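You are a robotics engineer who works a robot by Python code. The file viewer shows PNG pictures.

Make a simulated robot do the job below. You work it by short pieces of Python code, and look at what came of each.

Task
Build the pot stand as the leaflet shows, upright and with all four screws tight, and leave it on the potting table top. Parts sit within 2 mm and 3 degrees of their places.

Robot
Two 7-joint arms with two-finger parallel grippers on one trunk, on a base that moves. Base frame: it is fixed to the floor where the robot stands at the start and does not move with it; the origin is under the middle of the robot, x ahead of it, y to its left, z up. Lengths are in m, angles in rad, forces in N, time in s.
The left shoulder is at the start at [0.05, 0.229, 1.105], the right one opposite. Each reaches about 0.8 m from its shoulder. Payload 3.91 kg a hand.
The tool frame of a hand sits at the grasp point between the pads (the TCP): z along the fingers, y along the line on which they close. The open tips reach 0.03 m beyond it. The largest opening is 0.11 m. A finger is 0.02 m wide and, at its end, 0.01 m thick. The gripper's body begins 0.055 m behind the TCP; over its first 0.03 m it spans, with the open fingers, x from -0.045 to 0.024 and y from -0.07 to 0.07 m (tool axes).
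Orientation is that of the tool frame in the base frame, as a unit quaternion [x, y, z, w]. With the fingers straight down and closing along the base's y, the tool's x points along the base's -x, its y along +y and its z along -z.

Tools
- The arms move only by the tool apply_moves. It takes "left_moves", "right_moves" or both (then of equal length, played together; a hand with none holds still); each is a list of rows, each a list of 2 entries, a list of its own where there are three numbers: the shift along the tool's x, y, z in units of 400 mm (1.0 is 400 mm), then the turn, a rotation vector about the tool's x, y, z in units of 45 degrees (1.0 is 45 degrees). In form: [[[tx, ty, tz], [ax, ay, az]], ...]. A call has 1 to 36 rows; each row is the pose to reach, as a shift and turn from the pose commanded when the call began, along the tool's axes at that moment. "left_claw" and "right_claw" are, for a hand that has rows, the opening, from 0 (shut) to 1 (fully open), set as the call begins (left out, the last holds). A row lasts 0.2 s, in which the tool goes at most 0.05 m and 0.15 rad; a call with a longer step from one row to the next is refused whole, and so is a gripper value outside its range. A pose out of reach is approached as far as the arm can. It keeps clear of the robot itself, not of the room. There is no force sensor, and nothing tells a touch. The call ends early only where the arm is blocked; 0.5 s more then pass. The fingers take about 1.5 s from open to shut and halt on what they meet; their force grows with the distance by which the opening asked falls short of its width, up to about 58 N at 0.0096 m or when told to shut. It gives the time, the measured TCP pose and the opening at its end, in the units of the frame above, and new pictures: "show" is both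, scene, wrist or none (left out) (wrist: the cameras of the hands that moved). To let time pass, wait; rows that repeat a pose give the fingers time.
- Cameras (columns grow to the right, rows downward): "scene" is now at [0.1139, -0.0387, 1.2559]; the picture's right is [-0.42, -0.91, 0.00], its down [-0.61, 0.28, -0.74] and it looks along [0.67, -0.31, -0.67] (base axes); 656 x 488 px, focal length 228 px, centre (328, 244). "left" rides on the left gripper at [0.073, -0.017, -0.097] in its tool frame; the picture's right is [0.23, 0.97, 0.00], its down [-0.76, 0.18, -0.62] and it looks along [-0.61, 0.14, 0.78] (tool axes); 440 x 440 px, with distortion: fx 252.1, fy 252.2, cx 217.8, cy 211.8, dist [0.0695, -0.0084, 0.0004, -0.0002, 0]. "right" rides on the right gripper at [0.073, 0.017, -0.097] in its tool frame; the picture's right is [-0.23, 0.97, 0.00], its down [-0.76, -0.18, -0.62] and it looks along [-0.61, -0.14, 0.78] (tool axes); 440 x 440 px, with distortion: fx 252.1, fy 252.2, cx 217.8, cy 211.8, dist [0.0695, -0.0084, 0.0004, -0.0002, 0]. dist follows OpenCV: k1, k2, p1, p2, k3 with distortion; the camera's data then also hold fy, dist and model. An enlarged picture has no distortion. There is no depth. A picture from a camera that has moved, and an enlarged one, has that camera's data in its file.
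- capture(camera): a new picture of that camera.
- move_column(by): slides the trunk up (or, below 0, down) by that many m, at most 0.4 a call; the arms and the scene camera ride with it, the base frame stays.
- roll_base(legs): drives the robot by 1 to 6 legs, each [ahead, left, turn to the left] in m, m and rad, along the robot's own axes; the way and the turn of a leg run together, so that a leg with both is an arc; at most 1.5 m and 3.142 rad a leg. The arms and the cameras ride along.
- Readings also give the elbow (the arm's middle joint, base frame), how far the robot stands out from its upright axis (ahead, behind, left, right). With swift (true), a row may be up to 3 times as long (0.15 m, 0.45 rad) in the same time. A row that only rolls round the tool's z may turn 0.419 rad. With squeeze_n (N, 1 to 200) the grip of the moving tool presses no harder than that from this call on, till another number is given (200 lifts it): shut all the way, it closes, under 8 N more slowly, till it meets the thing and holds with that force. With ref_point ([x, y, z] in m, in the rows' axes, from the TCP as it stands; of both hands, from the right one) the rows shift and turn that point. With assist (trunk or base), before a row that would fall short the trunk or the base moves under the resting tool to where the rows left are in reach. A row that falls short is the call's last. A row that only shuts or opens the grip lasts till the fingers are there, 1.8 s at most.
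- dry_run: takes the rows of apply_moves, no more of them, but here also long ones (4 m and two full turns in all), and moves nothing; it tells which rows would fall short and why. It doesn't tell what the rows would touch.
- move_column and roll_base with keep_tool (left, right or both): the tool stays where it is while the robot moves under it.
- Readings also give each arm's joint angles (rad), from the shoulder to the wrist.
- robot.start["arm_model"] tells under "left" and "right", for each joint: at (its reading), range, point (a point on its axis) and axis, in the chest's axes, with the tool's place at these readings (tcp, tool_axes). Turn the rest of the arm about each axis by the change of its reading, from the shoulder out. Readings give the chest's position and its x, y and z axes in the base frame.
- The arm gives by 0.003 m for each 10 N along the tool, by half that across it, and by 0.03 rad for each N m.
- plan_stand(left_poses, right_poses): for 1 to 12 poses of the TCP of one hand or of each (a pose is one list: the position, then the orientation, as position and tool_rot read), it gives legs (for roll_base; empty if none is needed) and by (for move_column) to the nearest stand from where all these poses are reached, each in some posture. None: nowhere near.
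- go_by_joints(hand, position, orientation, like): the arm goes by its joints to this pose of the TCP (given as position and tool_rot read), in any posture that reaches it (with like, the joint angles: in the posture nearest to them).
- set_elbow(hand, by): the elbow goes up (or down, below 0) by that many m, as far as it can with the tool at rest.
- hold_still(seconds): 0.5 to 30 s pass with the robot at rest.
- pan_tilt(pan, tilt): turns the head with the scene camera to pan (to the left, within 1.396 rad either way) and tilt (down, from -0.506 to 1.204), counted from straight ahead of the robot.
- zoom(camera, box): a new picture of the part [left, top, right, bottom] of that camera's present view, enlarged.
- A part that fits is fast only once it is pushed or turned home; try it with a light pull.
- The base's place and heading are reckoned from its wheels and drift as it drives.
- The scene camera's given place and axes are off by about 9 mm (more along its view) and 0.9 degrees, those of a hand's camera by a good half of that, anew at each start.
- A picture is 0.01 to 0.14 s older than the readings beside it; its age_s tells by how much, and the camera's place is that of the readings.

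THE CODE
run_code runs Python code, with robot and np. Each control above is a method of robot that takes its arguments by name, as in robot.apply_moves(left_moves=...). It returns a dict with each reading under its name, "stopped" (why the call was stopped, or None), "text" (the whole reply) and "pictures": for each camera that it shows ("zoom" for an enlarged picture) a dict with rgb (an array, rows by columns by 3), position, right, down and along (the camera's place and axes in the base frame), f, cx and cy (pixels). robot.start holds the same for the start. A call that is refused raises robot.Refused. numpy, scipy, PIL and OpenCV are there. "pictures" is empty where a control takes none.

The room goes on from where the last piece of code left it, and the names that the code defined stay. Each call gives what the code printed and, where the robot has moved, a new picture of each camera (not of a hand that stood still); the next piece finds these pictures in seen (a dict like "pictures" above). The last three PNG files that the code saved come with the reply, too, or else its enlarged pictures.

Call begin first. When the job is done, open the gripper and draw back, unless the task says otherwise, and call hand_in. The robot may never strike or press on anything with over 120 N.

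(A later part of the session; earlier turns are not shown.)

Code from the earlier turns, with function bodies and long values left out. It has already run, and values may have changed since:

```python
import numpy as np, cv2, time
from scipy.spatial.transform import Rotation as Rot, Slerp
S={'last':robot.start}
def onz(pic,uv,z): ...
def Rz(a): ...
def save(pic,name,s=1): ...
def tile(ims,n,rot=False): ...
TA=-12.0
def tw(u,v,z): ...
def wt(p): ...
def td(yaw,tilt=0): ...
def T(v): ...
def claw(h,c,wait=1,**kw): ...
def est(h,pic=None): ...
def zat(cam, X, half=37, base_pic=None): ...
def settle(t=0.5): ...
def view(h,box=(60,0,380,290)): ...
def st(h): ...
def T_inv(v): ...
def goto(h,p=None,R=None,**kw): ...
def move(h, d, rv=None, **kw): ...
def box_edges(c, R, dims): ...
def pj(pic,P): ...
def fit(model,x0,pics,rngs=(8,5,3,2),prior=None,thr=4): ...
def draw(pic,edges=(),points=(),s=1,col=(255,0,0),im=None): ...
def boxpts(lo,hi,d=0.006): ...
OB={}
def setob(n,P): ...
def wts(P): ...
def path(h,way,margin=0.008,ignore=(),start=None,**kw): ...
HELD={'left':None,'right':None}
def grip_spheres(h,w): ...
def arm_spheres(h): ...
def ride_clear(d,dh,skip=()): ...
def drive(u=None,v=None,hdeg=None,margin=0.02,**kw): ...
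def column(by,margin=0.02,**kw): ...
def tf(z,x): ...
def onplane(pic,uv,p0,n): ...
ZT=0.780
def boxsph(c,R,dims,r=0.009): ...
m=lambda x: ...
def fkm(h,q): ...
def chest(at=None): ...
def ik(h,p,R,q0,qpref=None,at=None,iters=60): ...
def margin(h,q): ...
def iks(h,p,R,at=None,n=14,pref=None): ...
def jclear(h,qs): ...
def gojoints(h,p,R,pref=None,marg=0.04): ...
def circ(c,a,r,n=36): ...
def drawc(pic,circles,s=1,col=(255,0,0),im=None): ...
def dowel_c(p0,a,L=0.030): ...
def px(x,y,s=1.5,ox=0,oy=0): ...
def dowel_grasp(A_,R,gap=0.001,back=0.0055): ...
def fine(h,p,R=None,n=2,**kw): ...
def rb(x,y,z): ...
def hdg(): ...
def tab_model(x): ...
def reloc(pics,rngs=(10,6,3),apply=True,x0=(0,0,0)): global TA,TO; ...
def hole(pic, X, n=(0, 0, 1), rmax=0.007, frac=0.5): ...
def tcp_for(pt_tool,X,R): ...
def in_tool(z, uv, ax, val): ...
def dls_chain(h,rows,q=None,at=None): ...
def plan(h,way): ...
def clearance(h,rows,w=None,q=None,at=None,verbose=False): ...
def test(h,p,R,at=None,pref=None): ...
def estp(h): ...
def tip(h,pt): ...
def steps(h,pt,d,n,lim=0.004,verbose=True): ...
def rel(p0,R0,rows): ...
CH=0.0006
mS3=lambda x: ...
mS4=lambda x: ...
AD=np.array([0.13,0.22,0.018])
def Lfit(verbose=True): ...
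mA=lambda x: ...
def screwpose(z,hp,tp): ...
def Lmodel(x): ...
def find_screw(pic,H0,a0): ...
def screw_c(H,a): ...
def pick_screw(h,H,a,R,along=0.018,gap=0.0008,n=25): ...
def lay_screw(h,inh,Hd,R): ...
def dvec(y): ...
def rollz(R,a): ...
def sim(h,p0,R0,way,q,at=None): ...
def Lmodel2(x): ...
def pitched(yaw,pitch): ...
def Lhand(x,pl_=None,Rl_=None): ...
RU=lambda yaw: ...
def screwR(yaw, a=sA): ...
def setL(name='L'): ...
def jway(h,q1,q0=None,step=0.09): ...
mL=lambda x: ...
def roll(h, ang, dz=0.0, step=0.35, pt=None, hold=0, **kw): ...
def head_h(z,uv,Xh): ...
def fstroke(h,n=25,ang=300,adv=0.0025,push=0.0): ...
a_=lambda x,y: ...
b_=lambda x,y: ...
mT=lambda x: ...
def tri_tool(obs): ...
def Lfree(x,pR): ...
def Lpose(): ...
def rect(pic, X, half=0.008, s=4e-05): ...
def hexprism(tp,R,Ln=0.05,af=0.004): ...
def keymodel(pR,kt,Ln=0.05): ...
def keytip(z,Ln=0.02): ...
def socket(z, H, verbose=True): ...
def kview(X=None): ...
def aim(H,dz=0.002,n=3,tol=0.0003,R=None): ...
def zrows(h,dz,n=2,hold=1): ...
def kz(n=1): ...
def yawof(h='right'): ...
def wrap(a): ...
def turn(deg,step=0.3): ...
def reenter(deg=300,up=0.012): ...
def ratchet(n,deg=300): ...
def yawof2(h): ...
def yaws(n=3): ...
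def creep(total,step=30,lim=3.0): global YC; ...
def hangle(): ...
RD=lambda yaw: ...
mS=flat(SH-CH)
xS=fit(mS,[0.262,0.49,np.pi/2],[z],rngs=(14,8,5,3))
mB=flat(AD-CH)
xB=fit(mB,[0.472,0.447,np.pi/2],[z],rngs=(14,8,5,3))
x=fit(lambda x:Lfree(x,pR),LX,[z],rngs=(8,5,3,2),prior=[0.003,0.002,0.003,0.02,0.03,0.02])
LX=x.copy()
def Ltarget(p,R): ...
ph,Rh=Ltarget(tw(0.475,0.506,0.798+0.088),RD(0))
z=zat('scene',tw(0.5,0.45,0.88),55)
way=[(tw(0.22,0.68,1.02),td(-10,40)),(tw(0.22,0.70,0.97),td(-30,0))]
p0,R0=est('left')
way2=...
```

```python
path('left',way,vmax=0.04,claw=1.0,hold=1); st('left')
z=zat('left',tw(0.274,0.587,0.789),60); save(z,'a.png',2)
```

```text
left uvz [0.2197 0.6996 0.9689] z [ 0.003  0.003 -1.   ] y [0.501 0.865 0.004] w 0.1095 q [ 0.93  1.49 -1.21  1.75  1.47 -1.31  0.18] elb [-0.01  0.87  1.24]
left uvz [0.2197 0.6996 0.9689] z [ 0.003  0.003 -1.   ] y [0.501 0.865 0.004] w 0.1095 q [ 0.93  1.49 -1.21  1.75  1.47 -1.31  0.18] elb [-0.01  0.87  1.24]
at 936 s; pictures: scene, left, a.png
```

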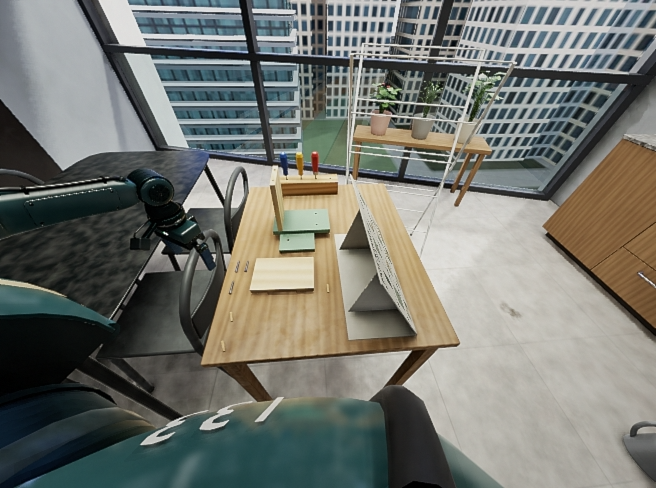

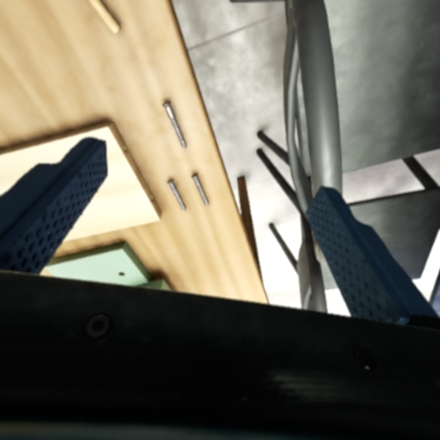

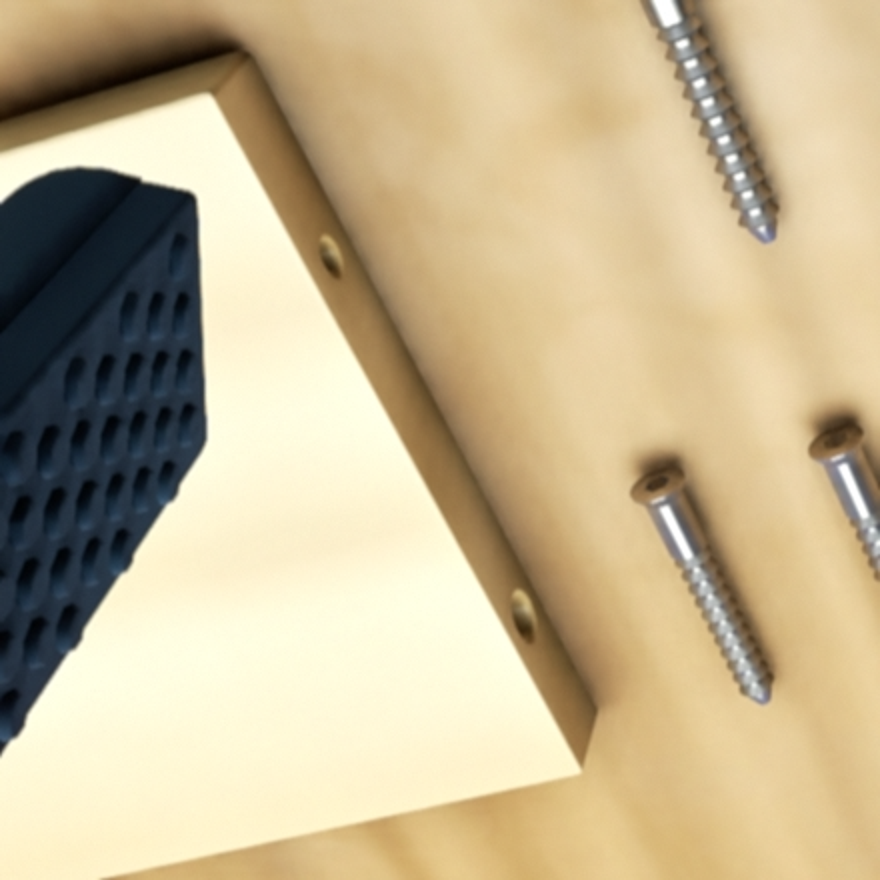

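```python
R=td(0,0)
path('left',[(tw(0.30,0.52,0.93),R),(tw(0.325,0.487,0.88),R)],vmax=0.04,hold=1); st('left')
z=view('left',(40,0,400,290))
xS2=fit(mS,xS,[z],rngs=(14,8,5,3)); xB2=fit(mB,xB,[z],rngs=(14,8,5,3),prior=[0.005,0.005,0.01]); print(xS2,xB2)
save(draw(z,mS(xS2)+mB(xB2),s=2),'a.png')
```

```text
left uvz [0.3265 0.4883 0.8795] z [-0.005 -0.001 -1.   ] y [-0.     1.    -0.001] w 0.1095 q [ 1.07  0.67 -1.26  1.01  1.25 -1.36  0.75] elb [0.1  0.67 1.14]
left uvz [0.3265 0.4883 0.8795] z [-0.005 -0.001 -1.   ] y [-0.     1.    -0.001] w 0.1095 q [ 1.07  0.67 -1.26  1.01  1.25 -1.36  0.75] elb [0.1  0.67 1.14]
n 78 med px 0.11
n 72 med px 0.09
[0.2712 0.4862 1.5399] [0.4816 0.4432 1.57  ]
at 938 s; pictures: scene, left, a.png
```

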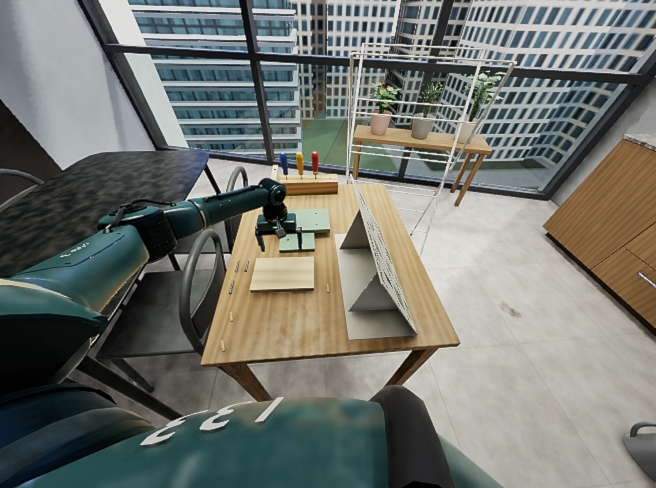

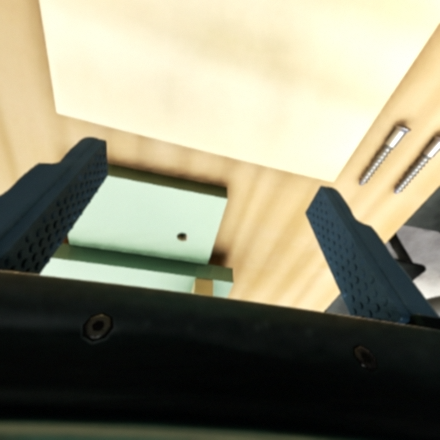

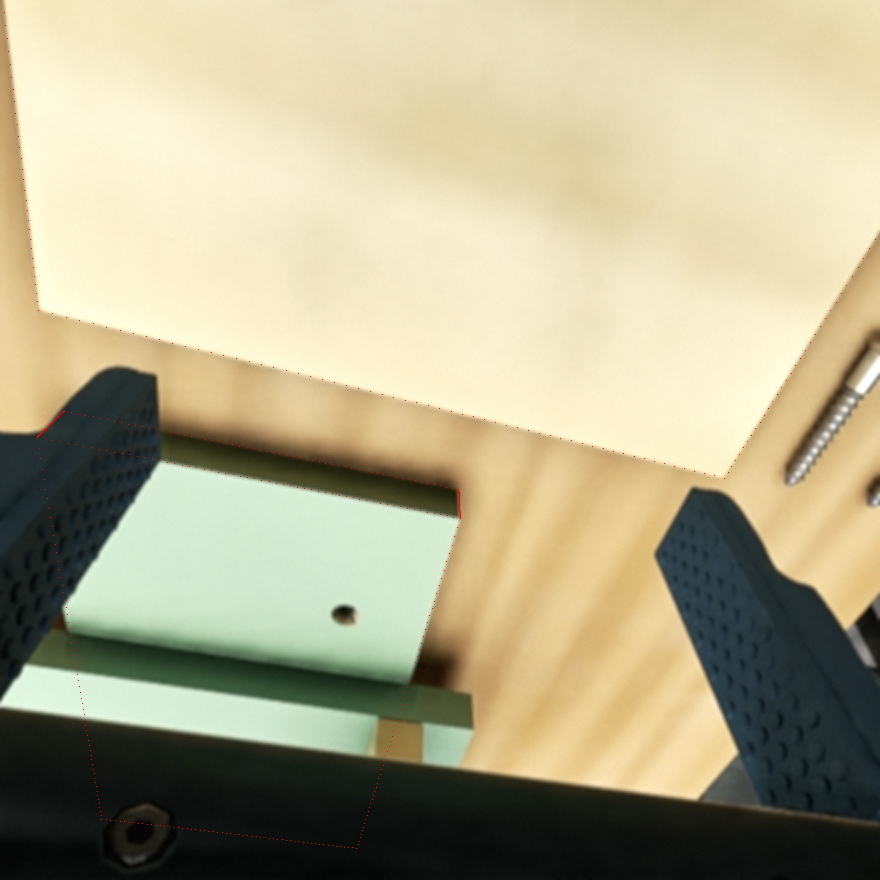

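```python
goto('left',tw(0.354,0.4865,0.845),R,quiet=True,hold=1); fine('left',tw(0.354,0.4865,0.832),R)
dev=steps('left',np.zeros(3),[0,0,-0.008],2,lim=0.003)
if np.linalg.norm(dev)<0.003:
    goto('left',tw(0.14,0.4865,0.8155),R,vmax=0.012,hold=1)
    z=zat('scene',tw(0.06,0.49,ZT),55)
    xS=fit(mS,[0.065,0.487,np.pi/2],[z],rngs=(14,8,5,3)); print(xS); save(draw(z,mS(xS)+tab_model([0,0,0]),s=1.5),'a.png')
```

```text
left uvz [0.3551 0.4861 0.8323] z [-0.006  0.007 -1.   ] y [-0.     1.     0.007] w 0.1095 q [ 1.07  0.46 -1.24  0.56  1.25 -1.25  0.52] elb [0.1  0.61 1.12]
0 [0.355  0.4866 0.8236] dev mm [-0.6  0.5 -0.2]
1 [0.3552 0.4859 0.8164] dev mm [-0.3 -0.1  0.6]
left uvz [0.1407 0.4854 0.8151] z [ 0.004 -0.002 -1.   ] y [-0.001  1.    -0.002] w 0.1095 q [ 0.8   0.9  -1.38  1.74  1.02 -1.24  1.32] elb [0.05 0.75 1.11]
n 184 med px 0.23
[0.0654 0.4858 1.5716]
at 945 s; pictures: scene, left, a.png
```

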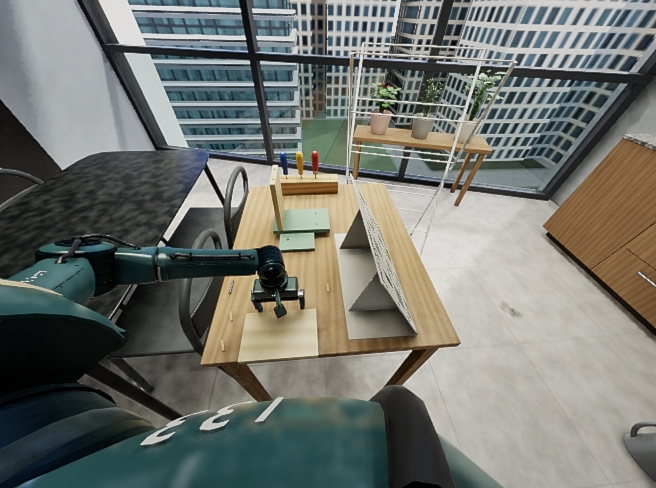

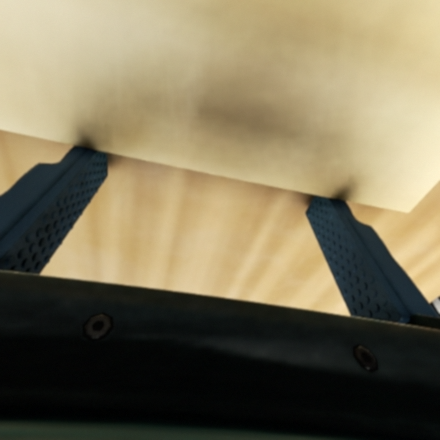

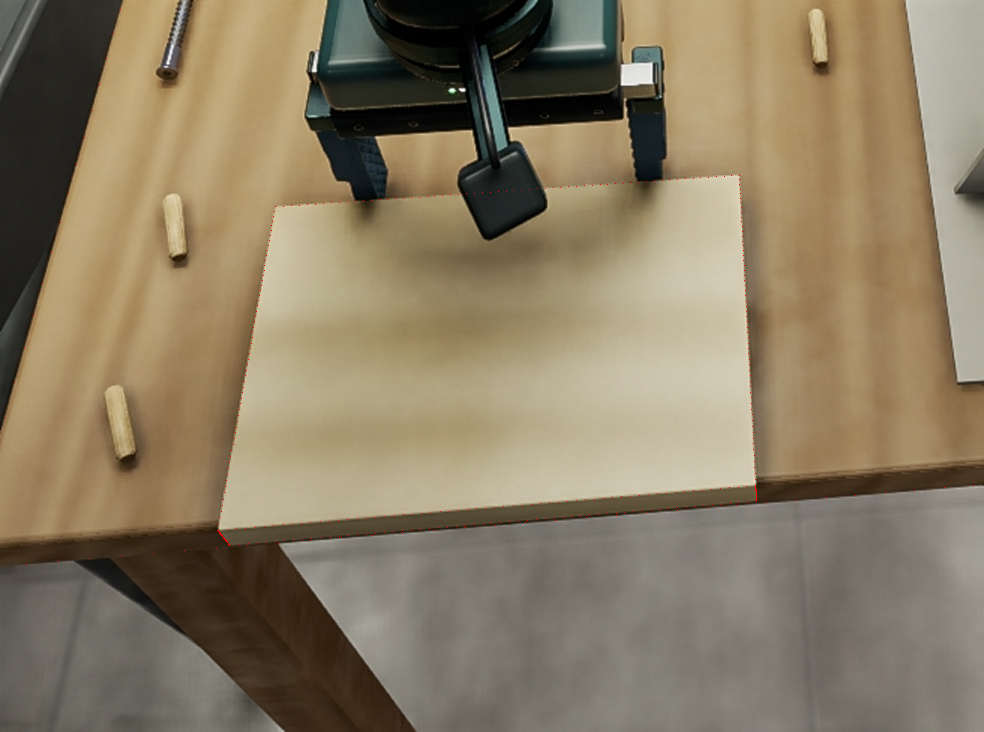

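```python
move('left',[-0.043,0,0],vmax=0.006,hold=1,quiet=True); move('left',[0.012,0,0],quiet=True); move('left',[0.01,0,0.10],vmax=0.04,quiet=True)
z=zat('scene',tw(0.03,0.49,ZT),55)
xS=fit(mS,[0.022,0.486,np.pi/2],[z],rngs=(14,8,5,3)); print(xS); save(draw(z,mS(xS)+tab_model([0,0,0]),s=1.5),'a.png')
setob('S1',boxpts(np.array([xS[0]-0.065,xS[1]-0.1,ZT]),np.array([xS[0]+0.065,xS[1]+0.1,0.798])))
p0,R0=est('left')
way=[(tw(0.25,0.58,1.03),td(0,30)),(tw(0.32,0.56,1.04),RU(0))]+[(tw(0.33,0.55,1.04),rollz(RU(0),a)) for a in (60,120,180)]+[(tw(0.38,0.506,0.89),RD(0))]
qs=sim('left',p0,R0,way,np.array(S['last']['left_joint angles']))
way=[(tw(0.25,0.58,1.03),td(-60,0)),(tw(0.28,0.58,1.03),td(-120,0)),(tw(0.3,0.56,1.03),td(-180,-20)),(tw(0.34,0.53,1.0),td(-180,-70)),(tw(0.38,0.506,0.89),RD(0))]
qs=sim('left',p0,R0,way,np.array(S['last']['left_joint angles']))
way=[(tw(0.25,0.58,1.03),rollz(td(0,20),60)),(tw(0.3,0.58,1.03),rollz(td(0,45),120)),(tw(0.34,0.53,1.0),rollz(td(0,75),180)),(tw(0.38,0.506,0.89),RD(0))]
qs=sim('left',p0,R0,way,np.array(S['last']['left_joint angles']))
```

```text
n 205 med px 0.13
[0.022  0.4859 1.5719]
  start [ 0.9   1.02 -1.3   2.04  1.13 -1.44  1.43] end [ 0.98  0.68 -1.9   1.18 -0.58 -1.26 -0.72] margin 0.36 min|q6| 1.20 maxstep 0.12 err 0.000 {'table': (0.054, 'hand')}
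  start [ 0.9   1.02 -1.3   2.04  1.13 -1.44  1.43] end [ 0.78  0.7  -1.52  1.18 -0.78 -1.16 -0.85] margin 0.40 min|q6| 1.15 maxstep 0.13 err 0.000 {'table': (0.054, 'hand')}
  start [ 0.9   1.02 -1.3   2.04  1.13 -1.44  1.43] end [ 0.9   0.69 -1.75  1.18 -0.66 -1.23 -0.77] margin 0.47 min|q6| 1.14 maxstep 0.11 err 0.000 {'table': (0.054, 'hand')}
at 949 s; pictures: scene, left, a.png
```

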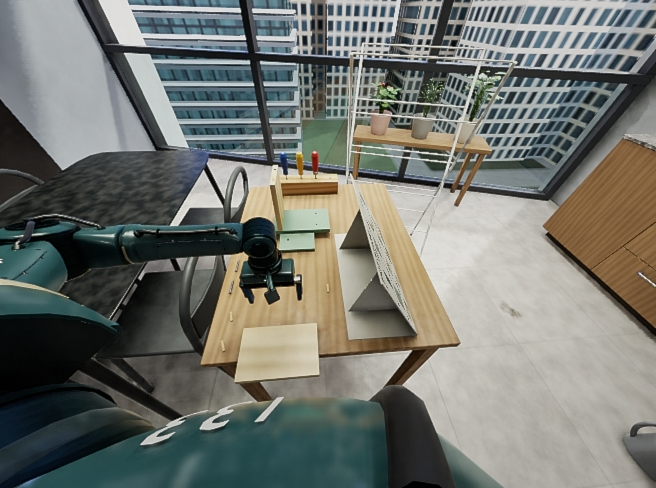

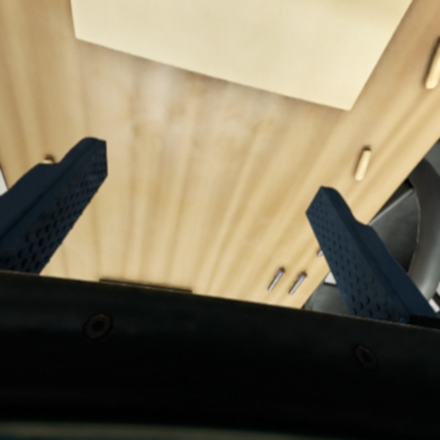

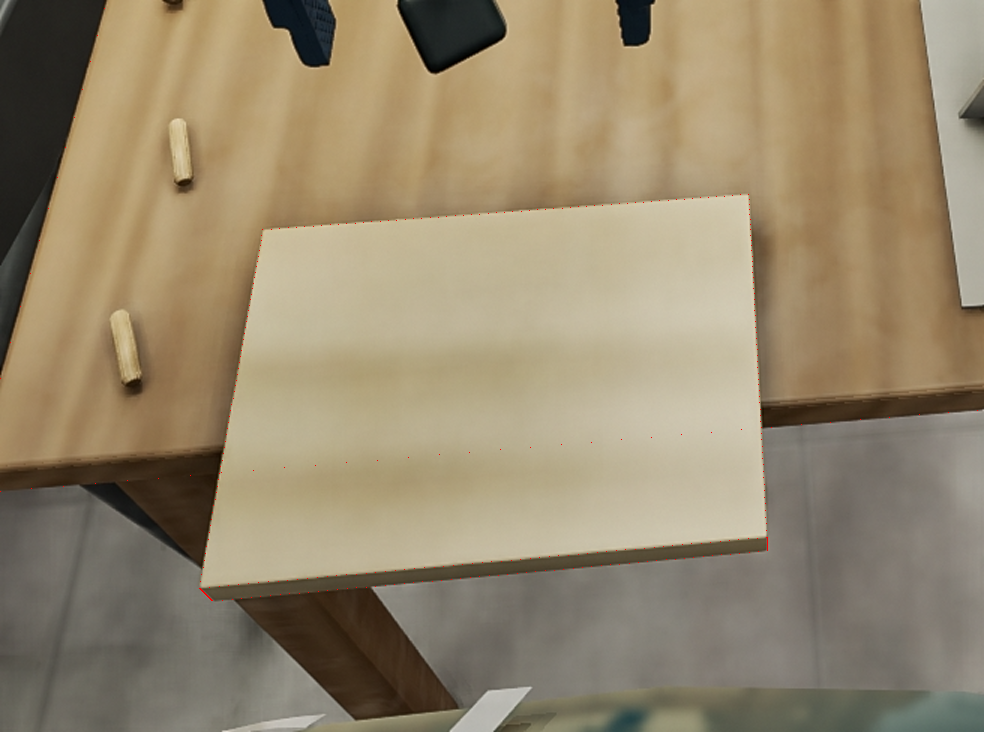

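```python
way[-1]=(tw(0.36,0.506,0.935),RD(0))
path('left',way,vmax=0.04,claw=0.45,hold=1); st('left')
def Lm(x,z0=0.798):
    # x: u,v of the lower shelf's pilot hole axis, yaw of the front direction
    o=tw(x[0],x[1],z0);R=Rz(TA+np.degrees(x[2]))
    return box_edges(o+R.apply([0.035,0,0.118]),R,np.array([0.13,0.018,0.2])-CH)+box_edges(o+R.apply([0.035,-0.081,0.009]),R,AD-CH)
z=view('left',(100,20,400,290)); zs=zat('scene',tw(0.5,0.45,0.88),55)
xL=fit(Lm,[0.483,0.506,0],[z,zs],rngs=(10,6,3)); print(xL)
save(tile([draw(z,Lm(xL),s=1.5),draw(zs,Lm(xL),s=1.5)],2),'a.png')
```

```text
left uvz [0.3605 0.5051 0.9359] z [ 1.    -0.002  0.005] y [-0.002 -1.     0.003] w 0.05 q [ 0.95  0.81 -1.74  1.44 -0.62 -1.31 -0.9 ] elb [0.08 0.72 1.12]
left uvz [0.3605 0.5051 0.9359] z [ 1.    -0.002  0.005] y [-0.002 -1.     0.003] w 0.05 q [ 0.95  0.81 -1.74  1.44 -0.62 -1.31 -0.9 ] elb [0.08 0.72 1.12]
n 444 med px 0.36
[ 0.4855  0.5064 -0.002 ]
at 956 s; pictures: scene, left, a.png
```

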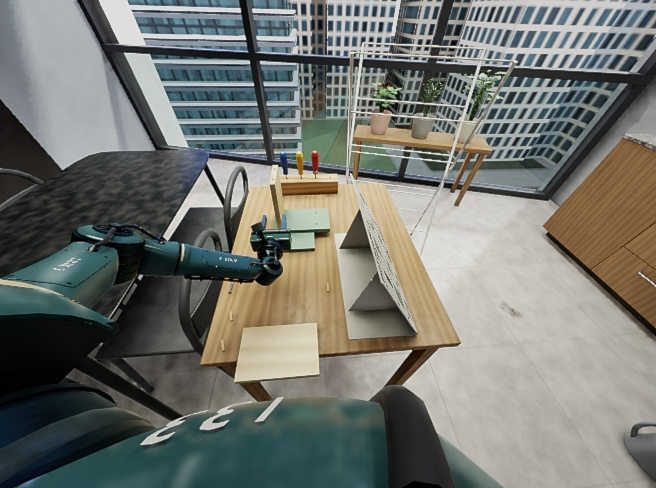

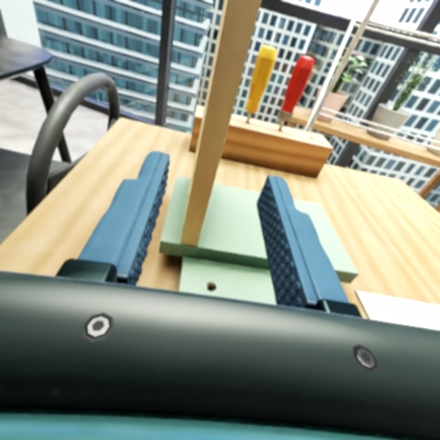

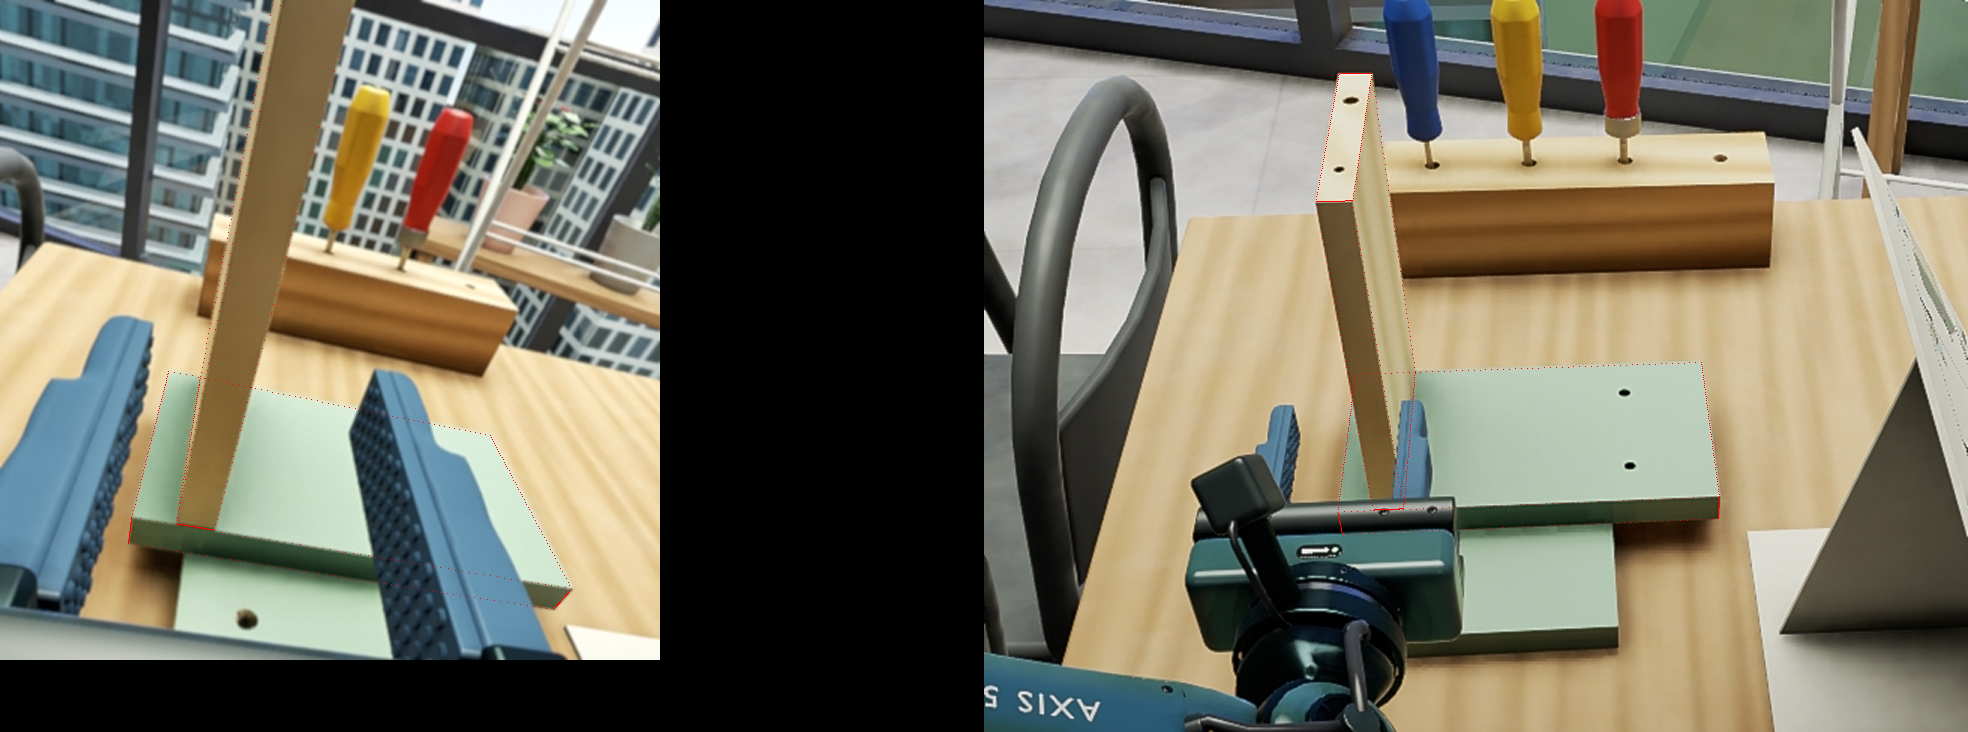

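```python
def holdbox(h,boxes):
    HELD[h]=np.concatenate([boxsph(np.array(c)-np.array(d)/2,np.array(c)+np.array(d)/2) for c,d in boxes])
Rg=RD(np.degrees(xL[2])); pg=tw(xL[0],xL[1],0.935)
goto('left',pg,Rg,ignore=('L',),vmax=0.02,hold=1); fine('left',pg,Rg,ignore=('L',))
claw('left',0.0,2,squeeze_n=200); settle(0.5); st('left')
```

```text
clear {'L': (0.012, 'finger')}
left uvz [0.4855 0.5056 0.9335] z [ 1.     0.001 -0.005] y [ 0.001 -1.     0.003] w 0.05 q [ 1.03  0.56 -1.72  0.75 -0.65 -0.88 -0.71] elb [0.1  0.64 1.11]
left uvz [0.4848 0.5051 0.937 ] z [1.    0.    0.005] y [ 0.    -1.     0.004] w 0.05 q [ 1.03  0.56 -1.71  0.77 -0.65 -0.9  -0.71] elb [0.09 0.65 1.11]
left uvz [0.4847 0.5052 0.9369] z [ 1.    -0.008  0.005] y [-0.008 -1.     0.001] w 0.0176 q [ 1.03  0.56 -1.72  0.77 -0.66 -0.89 -0.7 ] elb [0.09 0.65 1.11]
at 960 s; pictures: scene, left
```

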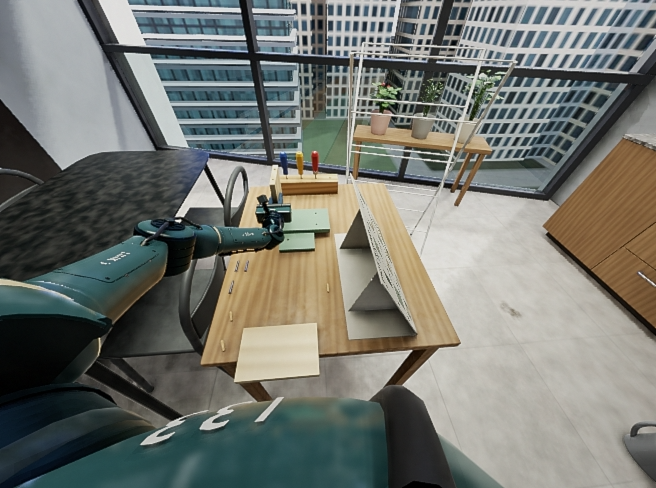

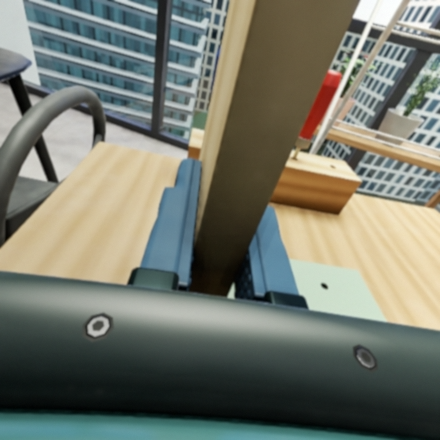

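```python
PARTS={'A':([0.035,-0.081,0.009],[0.13,0.22,0.018]),'S2':([0.035,0,0.118],[0.13,0.018,0.2]),'S1':([0.035,-0.14,0.118],[0.13,0.018,0.2]),'B':([0.035,-0.081,0.227],[0.13,0.22,0.018])}
HAVE=['A','S2']
def asm(p,R,parts=None):
    return sum([box_edges(p+R.apply(PARTS[k][0]),R,np.array(PARTS[k][1])-CH) for k in (parts or HAVE)],[])
def obasm(p,R,name='L'):
    setob(name,wts(p+R.apply(np.concatenate([boxpts(np.array(PARTS[k][0])-np.array(PARTS[k][1])/2,np.array(PARTS[k][0])+np.array(PARTS[k][1])/2) for k in HAVE]))))
def grabasm(h,p,R):
    global GA
    ph,Rh=estp(h);GA=(Rh.inv().apply(p-ph),Rh.inv()*R);OB.pop('L',None)
    HELD[h]=np.concatenate([boxsph(GA[0]+GA[1].apply(PARTS[k][0]),GA[1],PARTS[k][1]) for k in HAVE])
def asmpose(h='left'):
    ph,Rh=estp(h); return ph+Rh.apply(GA[0]),Rh*GA[1]
def handfor(p,R):
    Rh=R*GA[1].inv(); return p-Rh.apply(GA[0]),Rh
def fitasm(p,R,pics,rngs=(8,5,3,2),prior=(0.004,0.004,0.004,0.03,0.03,0.03),parts=None):
    P=lambda x:(p+T(x[:3]),Rot.from_rotvec(T(x[3:]))*R)
    x=fit(lambda x:asm(*P(x),parts),np.zeros(6),pics,rngs=rngs,prior=list(prior)); print('fit',(x[:3]*1e3).round(1),np.degrees(x[3:]).round(2)); return P(x)
def onflat(p,R,pics,rngs=(8,5,3,2),parts=None):
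    return fitasm(p,R,pics,rngs,(0.01,0.01,0.002,1e-5,1e-5,0.05),parts)
grabasm('left',tw(xL[0],xL[1],0.7985),Rz(TA+np.degrees(xL[2])))
move('left',[0,0,0.03],vmax=0.01,hold=1)
ph,Rh=handfor(tw(0.235,0.565,ZT+0.05),Rz(TA))
way=[(tw(0.42,0.55,0.975),Rh),(ph,Rh)]; plan('left',way); path('left',way,vmax=0.02,hold=1)
pa,Ra=asmpose(); z=zat('scene',pa+Ra.apply([0.035,-0.06,0.09]),65)
pa,Ra=fitasm(pa,Ra,[z]); grabasm('left',pa,Ra); save(draw(z,asm(pa,Ra),s=1.5),'a.png')
```

```text
clear {'leaflet': (0.034, 'held')}
left uvz [0.4848 0.5054 0.9656] z [ 1.    -0.009 -0.004] y [-0.009 -1.    -0.004] w 0.0176 q [ 1.08  0.65 -1.69  0.93 -0.6  -0.91 -0.83] elb [0.1  0.67 1.13]
  end q [ 0.85  1.11 -1.81  1.99 -0.76 -1.59 -0.96] min margin 0.41 elb [0.04 0.8  1.15]
every row is in reach {'leaflet': (0.049, 'held')}
clear {'leaflet': (0.049, 'held')}
left uvz [0.2348 0.5637 0.9662] z [ 1.    -0.002  0.01 ] y [-0.002 -1.    -0.003] w 0.0176 q [ 0.87  1.1  -1.84  1.97 -0.75 -1.61 -0.95] elb [0.04 0.8  1.15]
n 224 med px 0.2
fit [-1.4 -0.7  0.4] [-0.02 -0.29 -0.22]
at 965 s; pictures: scene, left, a.png
```

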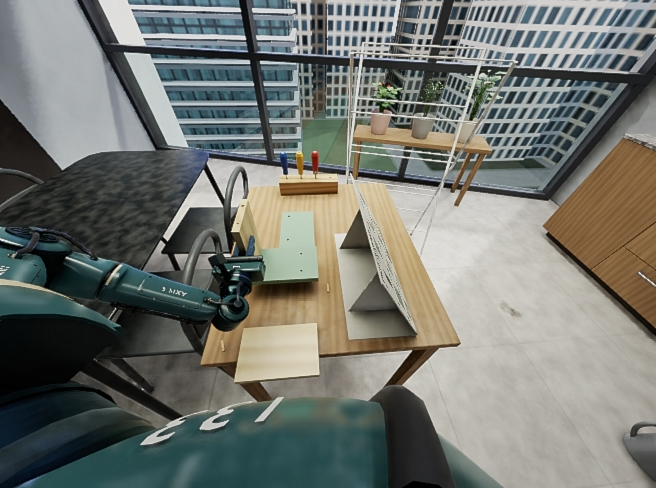

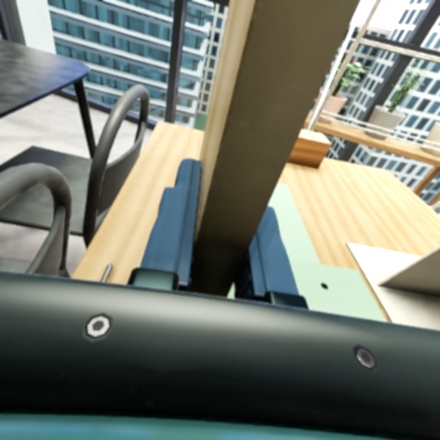

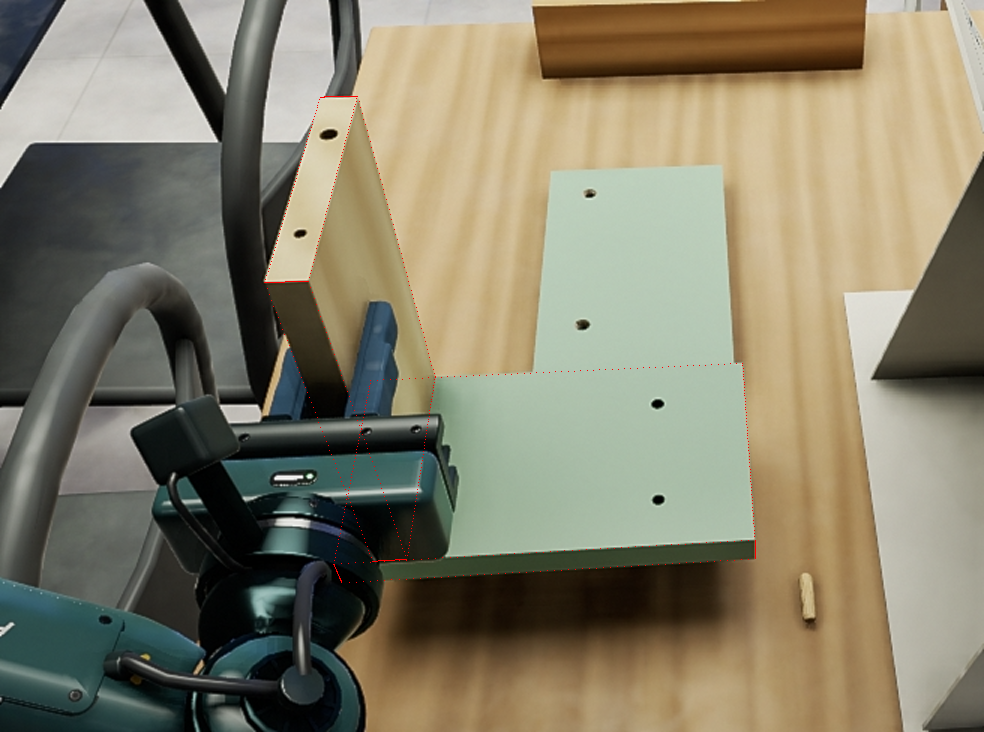

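```python
def setdown(h,p,R,n=7):
    ph,Rh=handfor(p,R); goto(h,ph+[0,0,0.012],Rh,vmax=0.015,quiet=True,hold=1); fine(h,ph+[0,0,0.005],Rh)
    dev=steps(h,np.zeros(3),[0,0,-0.002],n,lim=0.0025); return dev
dev=setdown('left',tw(0.235,0.565,ZT),Rz(TA))
if dev[2]>0.0015:
    move('left',[0,0,0.002],quiet=True,hold=1); pa,Ra=asmpose()
    claw('left',0.25,3); claw('left',0.45,2); obasm(pa,Ra); HELD['left']=np.zeros((0,4))
    move('left',[-0.035,0,0.12],ignore=('L',),vmax=0.03); move('left',[0,0.06,0.04],vmax=0.04)
    z=zat('scene',pa+Ra.apply([0.035,-0.06,0.09]),65); pa,Ra=onflat(pa,Rz(TA),[z]); print(wt(pa)); save(draw(z,asm(pa,Ra),s=1.5),'a.png')
```

```text
left uvz [0.2364 0.5634 0.9229] z [ 1.     0.    -0.002] y [ 0.    -1.     0.001] w 0.0176 q [ 0.8   1.02 -1.84  1.83 -0.77 -1.6  -0.87] elb [0.04 0.78 1.13]
0 [0.2373 0.5631 0.9205] dev mm [ 0.2 -0.2 -0.3]
1 [0.2372 0.5638 0.9191] dev mm [0.1 0.5 0.4]
2 [0.237  0.5632 0.9187] dev mm [-0.1 -0.1  1.9]
3 [0.2368 0.5632 0.9189] dev mm [-0.3 -0.1  4.1]
clear {'L': (0.012, 'finger')}
left uvz [0.2001 0.5637 1.0376] z [ 1.     0.001 -0.005] y [ 0.001 -1.     0.002] w 0.0497 q [ 0.92  1.24 -1.8   2.28 -0.72 -1.67 -1.12] elb [0.02 0.83 1.18]
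clear {'L': (0.037, 'finger')}
left uvz [0.201  0.6229 1.0773] z [ 1.    -0.002 -0.005] y [-0.002 -1.     0.002] w 0.0497 q [ 0.94  1.53 -1.77  2.39 -0.72 -1.49 -1.06] elb [-0.03  0.88  1.24]
n 264 med px 0.18
fit [ 0.2  0.3 -0.2] [ 0.   -0.    0.11]
[0.2357 0.5636 0.7813]
at 975 s; pictures: scene, left, a.png
```

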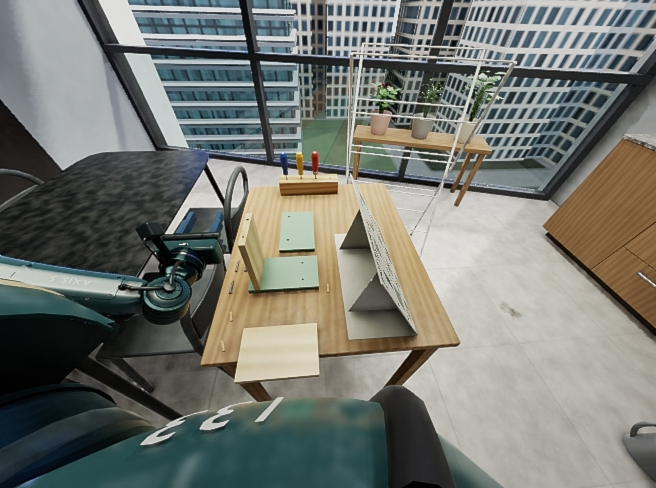

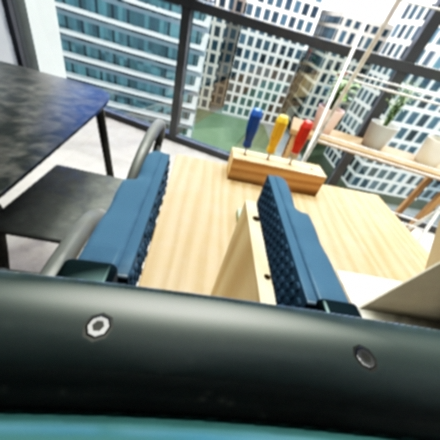

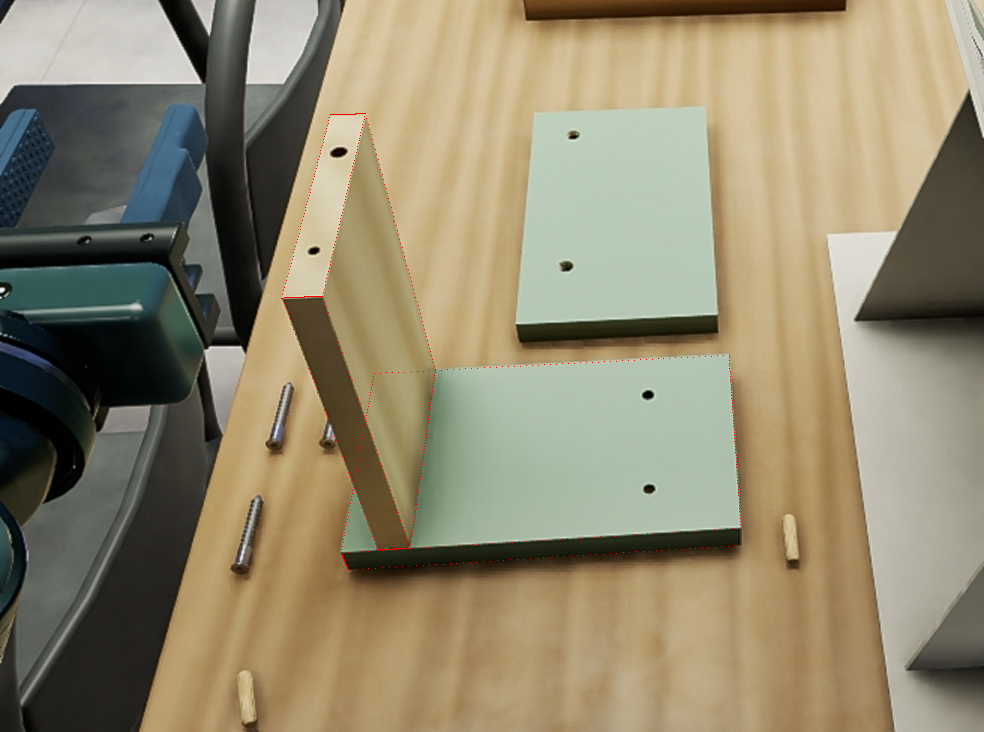

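```python
LP=(pa,Ra); obasm(pa,Ra)
z=zat('scene',tw(0.09,0.635,ZT),26); save(z,'a.png',2); zD=z
for at in [(-0.35,0.40,-25,1.25),(-0.38,0.38,-25,1.25)]:
    print(at)
    for nm,p,R,pref in [('pick2',tw(0.11,0.63,0.808),td(10,45),[0.8,1,-1.5,2,0,-1,2]),('pick1',tw(0.025,0.635,0.808),td(10,45),[0.8,1,-1.5,2,0,-1,2]),('ins',tw(0.28,0.425,0.83),td(180,-45),[0.8,1,-1.5,2,0,-1,-1]),('press',tw(0.305,0.425,0.845),td(180,0),[1,0.7,-1.3,1,1.2,-1.3,-2])]:
        print('  ',nm,test('left',p,R,at=at,pref=pref))
```

```text
(-0.35, 0.4, -25, 1.25)
   pick2 (array([ 0.55,  1.25, -1.66,  2.01, -0.2 , -1.2 ,  2.22]), 'err 0.000', 'm 0.50', {'S1': (0.003, 'hand'), 'table': (0.026, 'hand')})
   pick1 (array([ 0.41,  1.25, -1.75,  2.15, -0.38, -1.39,  2.35]), 'err 0.000', 'm 0.36', {'S1': (0.01, 'finger'), 'table': (0.058, 'hand')})
   ins (array([ 0.95,  0.72, -1.58,  1.45,  0.22, -1.05, -1.42]), 'err 0.000', 'm 0.95', {'L': (0.005, 'finger')})
   press (array([ 1.09,  0.49, -1.3 ,  0.78,  1.25, -1.29, -2.43]), 'err 0.000', 'm 0.57', {'L': (0.016, 'finger')})
(-0.38, 0.38, -25, 1.25)
   pick2 (array([ 0.58,  1.29, -1.64,  1.94, -0.17, -1.08,  2.2 ]), 'err 0.000', 'm 0.57', {'S1': (0.003, 'hand'), 'table': (0.026, 'hand')})
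   pick1 (array([ 0.46,  1.31, -1.73,  2.1 , -0.35, -1.27,  2.34]), 'err 0.000', 'm 0.41', {'S1': (0.01, 'finger'), 'table': (0.058, 'hand')})
   ins (array([ 0.97,  0.74, -1.59,  1.36,  0.26, -0.95, -1.47]), 'err 0.000', 'm 0.98', {'L': (0.005, 'finger')})
   press (array([ 1.13,  0.41, -1.27,  0.5 ,  1.27, -1.27, -2.63]), 'err 0.000', 'm 0.38', {'L': (0.016, 'finger')})
at 975 s; pictures: a.png
```

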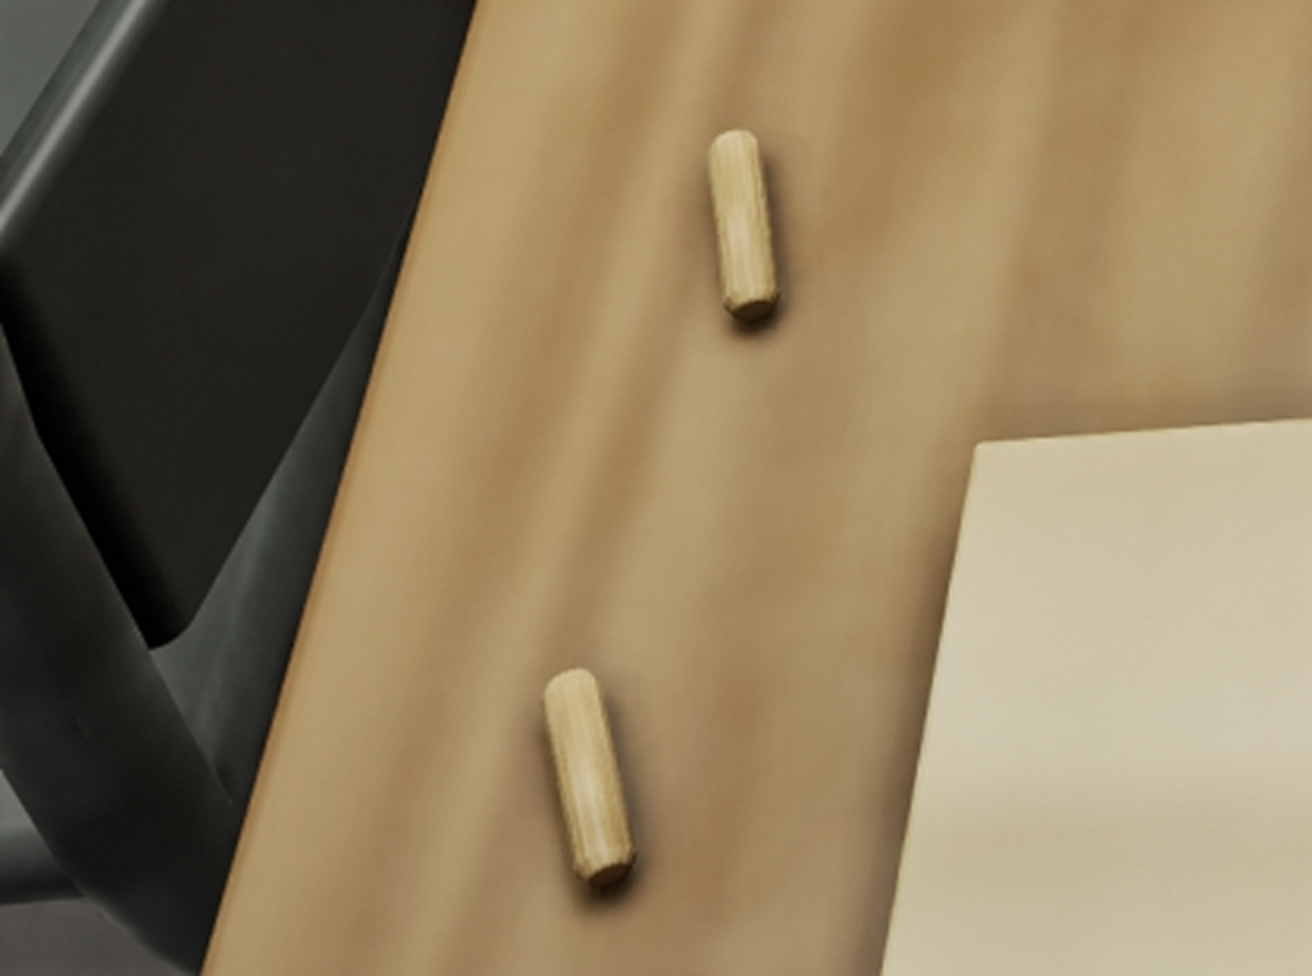

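```python
def ends(z,a,b,s=2,zz=ZT+0.005):
    A_=onz(z,px(*a,s),zz);B_=onz(z,px(*b,s),zz);d=T_inv(B_-A_);print(wt(A_),wt(B_),'len %.4f yaw %.1f'%(np.linalg.norm(d),np.degrees(np.arctan2(d[1],d[0]))));return A_,B_,np.degrees(np.arctan2(d[1],d[0]))
D1=ends(zD,(608,874),(568,682)); D2=ends(zD,(754,310),(733,142))
def dgrasp(A_,R,gap=0.001,back=0.0055,zt=ZT+0.001):
    s=1 if R.apply([1,0,0])[2]<0 else -1
    a=R.apply([0,0,1]);a[2]=0;a/=np.linalg.norm(a)
    c1=A_+a*back;c1[2]=zt+gap
    return c1-R.apply([0.01*s,0,0.03])
at=(-0.35,0.40,-25,1.25)
S['last']['left_grip_width']=0.022
for D in (D1,D2):
    for R,pref in ((td(D[2],45),[0.8,1,-1.5,2,0,-1,2]),(td(D[2]+180,-45),[0.8,1,-1.5,2,0,-1,-1])):
        p=dgrasp(D[0],R); print(wt(p),test('left',p,R,at=at,pref=pref))
print(grip_spheres('left',0.02)[22:44].round(3))
```

```text
[0.0342 0.6291 0.785 ] [0.0613 0.6408 0.785 ] len 0.0296 yaw 23.3
[0.116  0.6261 0.785 ] [0.1443 0.635  0.785 ] len 0.0296 yaw 17.6
[0.0263 0.6257 0.8103] (array([ 0.43,  1.15, -1.68,  2.15, -0.19, -1.58,  2.41]), 'err 0.000', 'm 0.36', {'S1': (0.015, 'finger'), 'table': (0.057, 'hand')})
[0.0263 0.6257 0.8103] (array([ 0.45,  1.15, -1.7 ,  2.15, -0.19, -1.58, -0.72]), 'err 0.000', 'm 0.36', {'S1': (0.015, 'finger'), 'table': (0.046, 'hand')})
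[0.1078 0.6235 0.8103] (array([ 0.56,  1.2 , -1.63,  2.02, -0.11, -1.33,  2.25]), 'err 0.000', 'm 0.49', {'S1': (0.006, 'hand'), 'table': (0.026, 'hand')})
[0.1078 0.6235 0.8103] (array([ 0.58,  1.2 , -1.65,  2.02, -0.1 , -1.33, -0.88]), 'err 0.000', 'm 0.49', {'S1': (0.022, 'finger'), 'table': (0.043, 'hand')})
[[-0.03  -0.05  -0.07   0.016]
 [-0.03  -0.025 -0.07   0.016]
 [-0.03   0.    -0.07   0.016]
 [-0.03   0.025 -0.07   0.016]
 [-0.03   0.05  -0.07   0.016]
 [ 0.01  -0.05  -0.07   0.016]
 [ 0.01  -0.025 -0.07   0.016]
 [ 0.01   0.    -0.07   0.016]
 [ 0.01   0.025 -0.07   0.016]
 [ 0.01   0.05  -0.07   0.016]
 [-0.025 -0.045 -0.1    0.022]
 [-0.025 -0.015 -0.1    0.022]
 [-0.025  0.015 -0.1    0.022]
 [-0.025  0.045 -0.1    0.022]
 [ 0.012 -0.045 -0.1    0.022]
 [ 0.012 -0.015 -0.1    0.022]
 [ 0.012  0.015 -0.1    0.022]
 [ 0.012  0.045 -0.1    0.022]
 [ 0.     0.    -0.135  0.042]
 [ 0.     0.    -0.19   0.056]
 [ 0.083 -0.019 -0.11   0.026]
 [ 0.06  -0.014 -0.135  0.012]]
at 975 s; pictures: none, as the robot has not moved
```

```python
claw('left',0.2,2,squeeze_n=30)
drive(-0.365,0.40)
Rp=td(D1[2],45); pp=dgrasp(D1[0],Rp)
p0,R0=est('left')
way=[(tw(0.13,0.60,1.03),rollz(td(180,-60),-60)),(tw(0.09,0.61,0.98),rollz(td(190,-50),-120)),(tw(0.04,0.62,0.92),Rp),(pp+[0,0,0.035]-Rp.apply([0,0,0.015]),Rp)]
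qs=sim('left',p0,R0,way,np.array(S['last']['left_joint angles']))
path('left',way,vmax=0.03,hold=1); st('left')
z=view('left',(120,40,320,240)); zs=zat('scene',tw(0.05,0.635,ZT),26)
a=D1[1]-D1[0];a/=np.linalg.norm(a)
save(tile([drawc(z,dowel_c(D1[0],a),s=2),drawc(zs,dowel_c(D1[0],a),s=1.5)],2),'a.png')
```

```text
base [-0.3647  0.4024  0.    ] -24.9 None
  start [ 0.94  1.53 -1.77  2.39 -0.73 -1.49 -1.07] end [ 0.61  1.21 -1.8   2.28 -0.12 -1.63  2.4 ] margin 0.01 min|q6| 1.26 maxstep 0.09 err 0.000 {'S1': (0.04, 'finger'), 'L': (0.053, 'finger')}
clear {'S1': (0.04, 'finger'), 'L': (0.053, 'finger')}
left uvz [0.0164 0.6205 0.8566] z [ 0.652  0.279 -0.705] y [-0.394  0.919 -0.001] w 0.0217 q [ 0.61  1.21 -1.79  2.28 -0.12 -1.64  2.4 ] elb [-0.04  0.81  1.15]
left uvz [0.0164 0.6205 0.8566] z [ 0.652  0.279 -0.705] y [-0.394  0.919 -0.001] w 0.0217 q [ 0.61  1.21 -1.79  2.28 -0.12 -1.64  2.4 ] elb [-0.04  0.81  1.15]
at 985 s; pictures: scene, right, left, a.png
```

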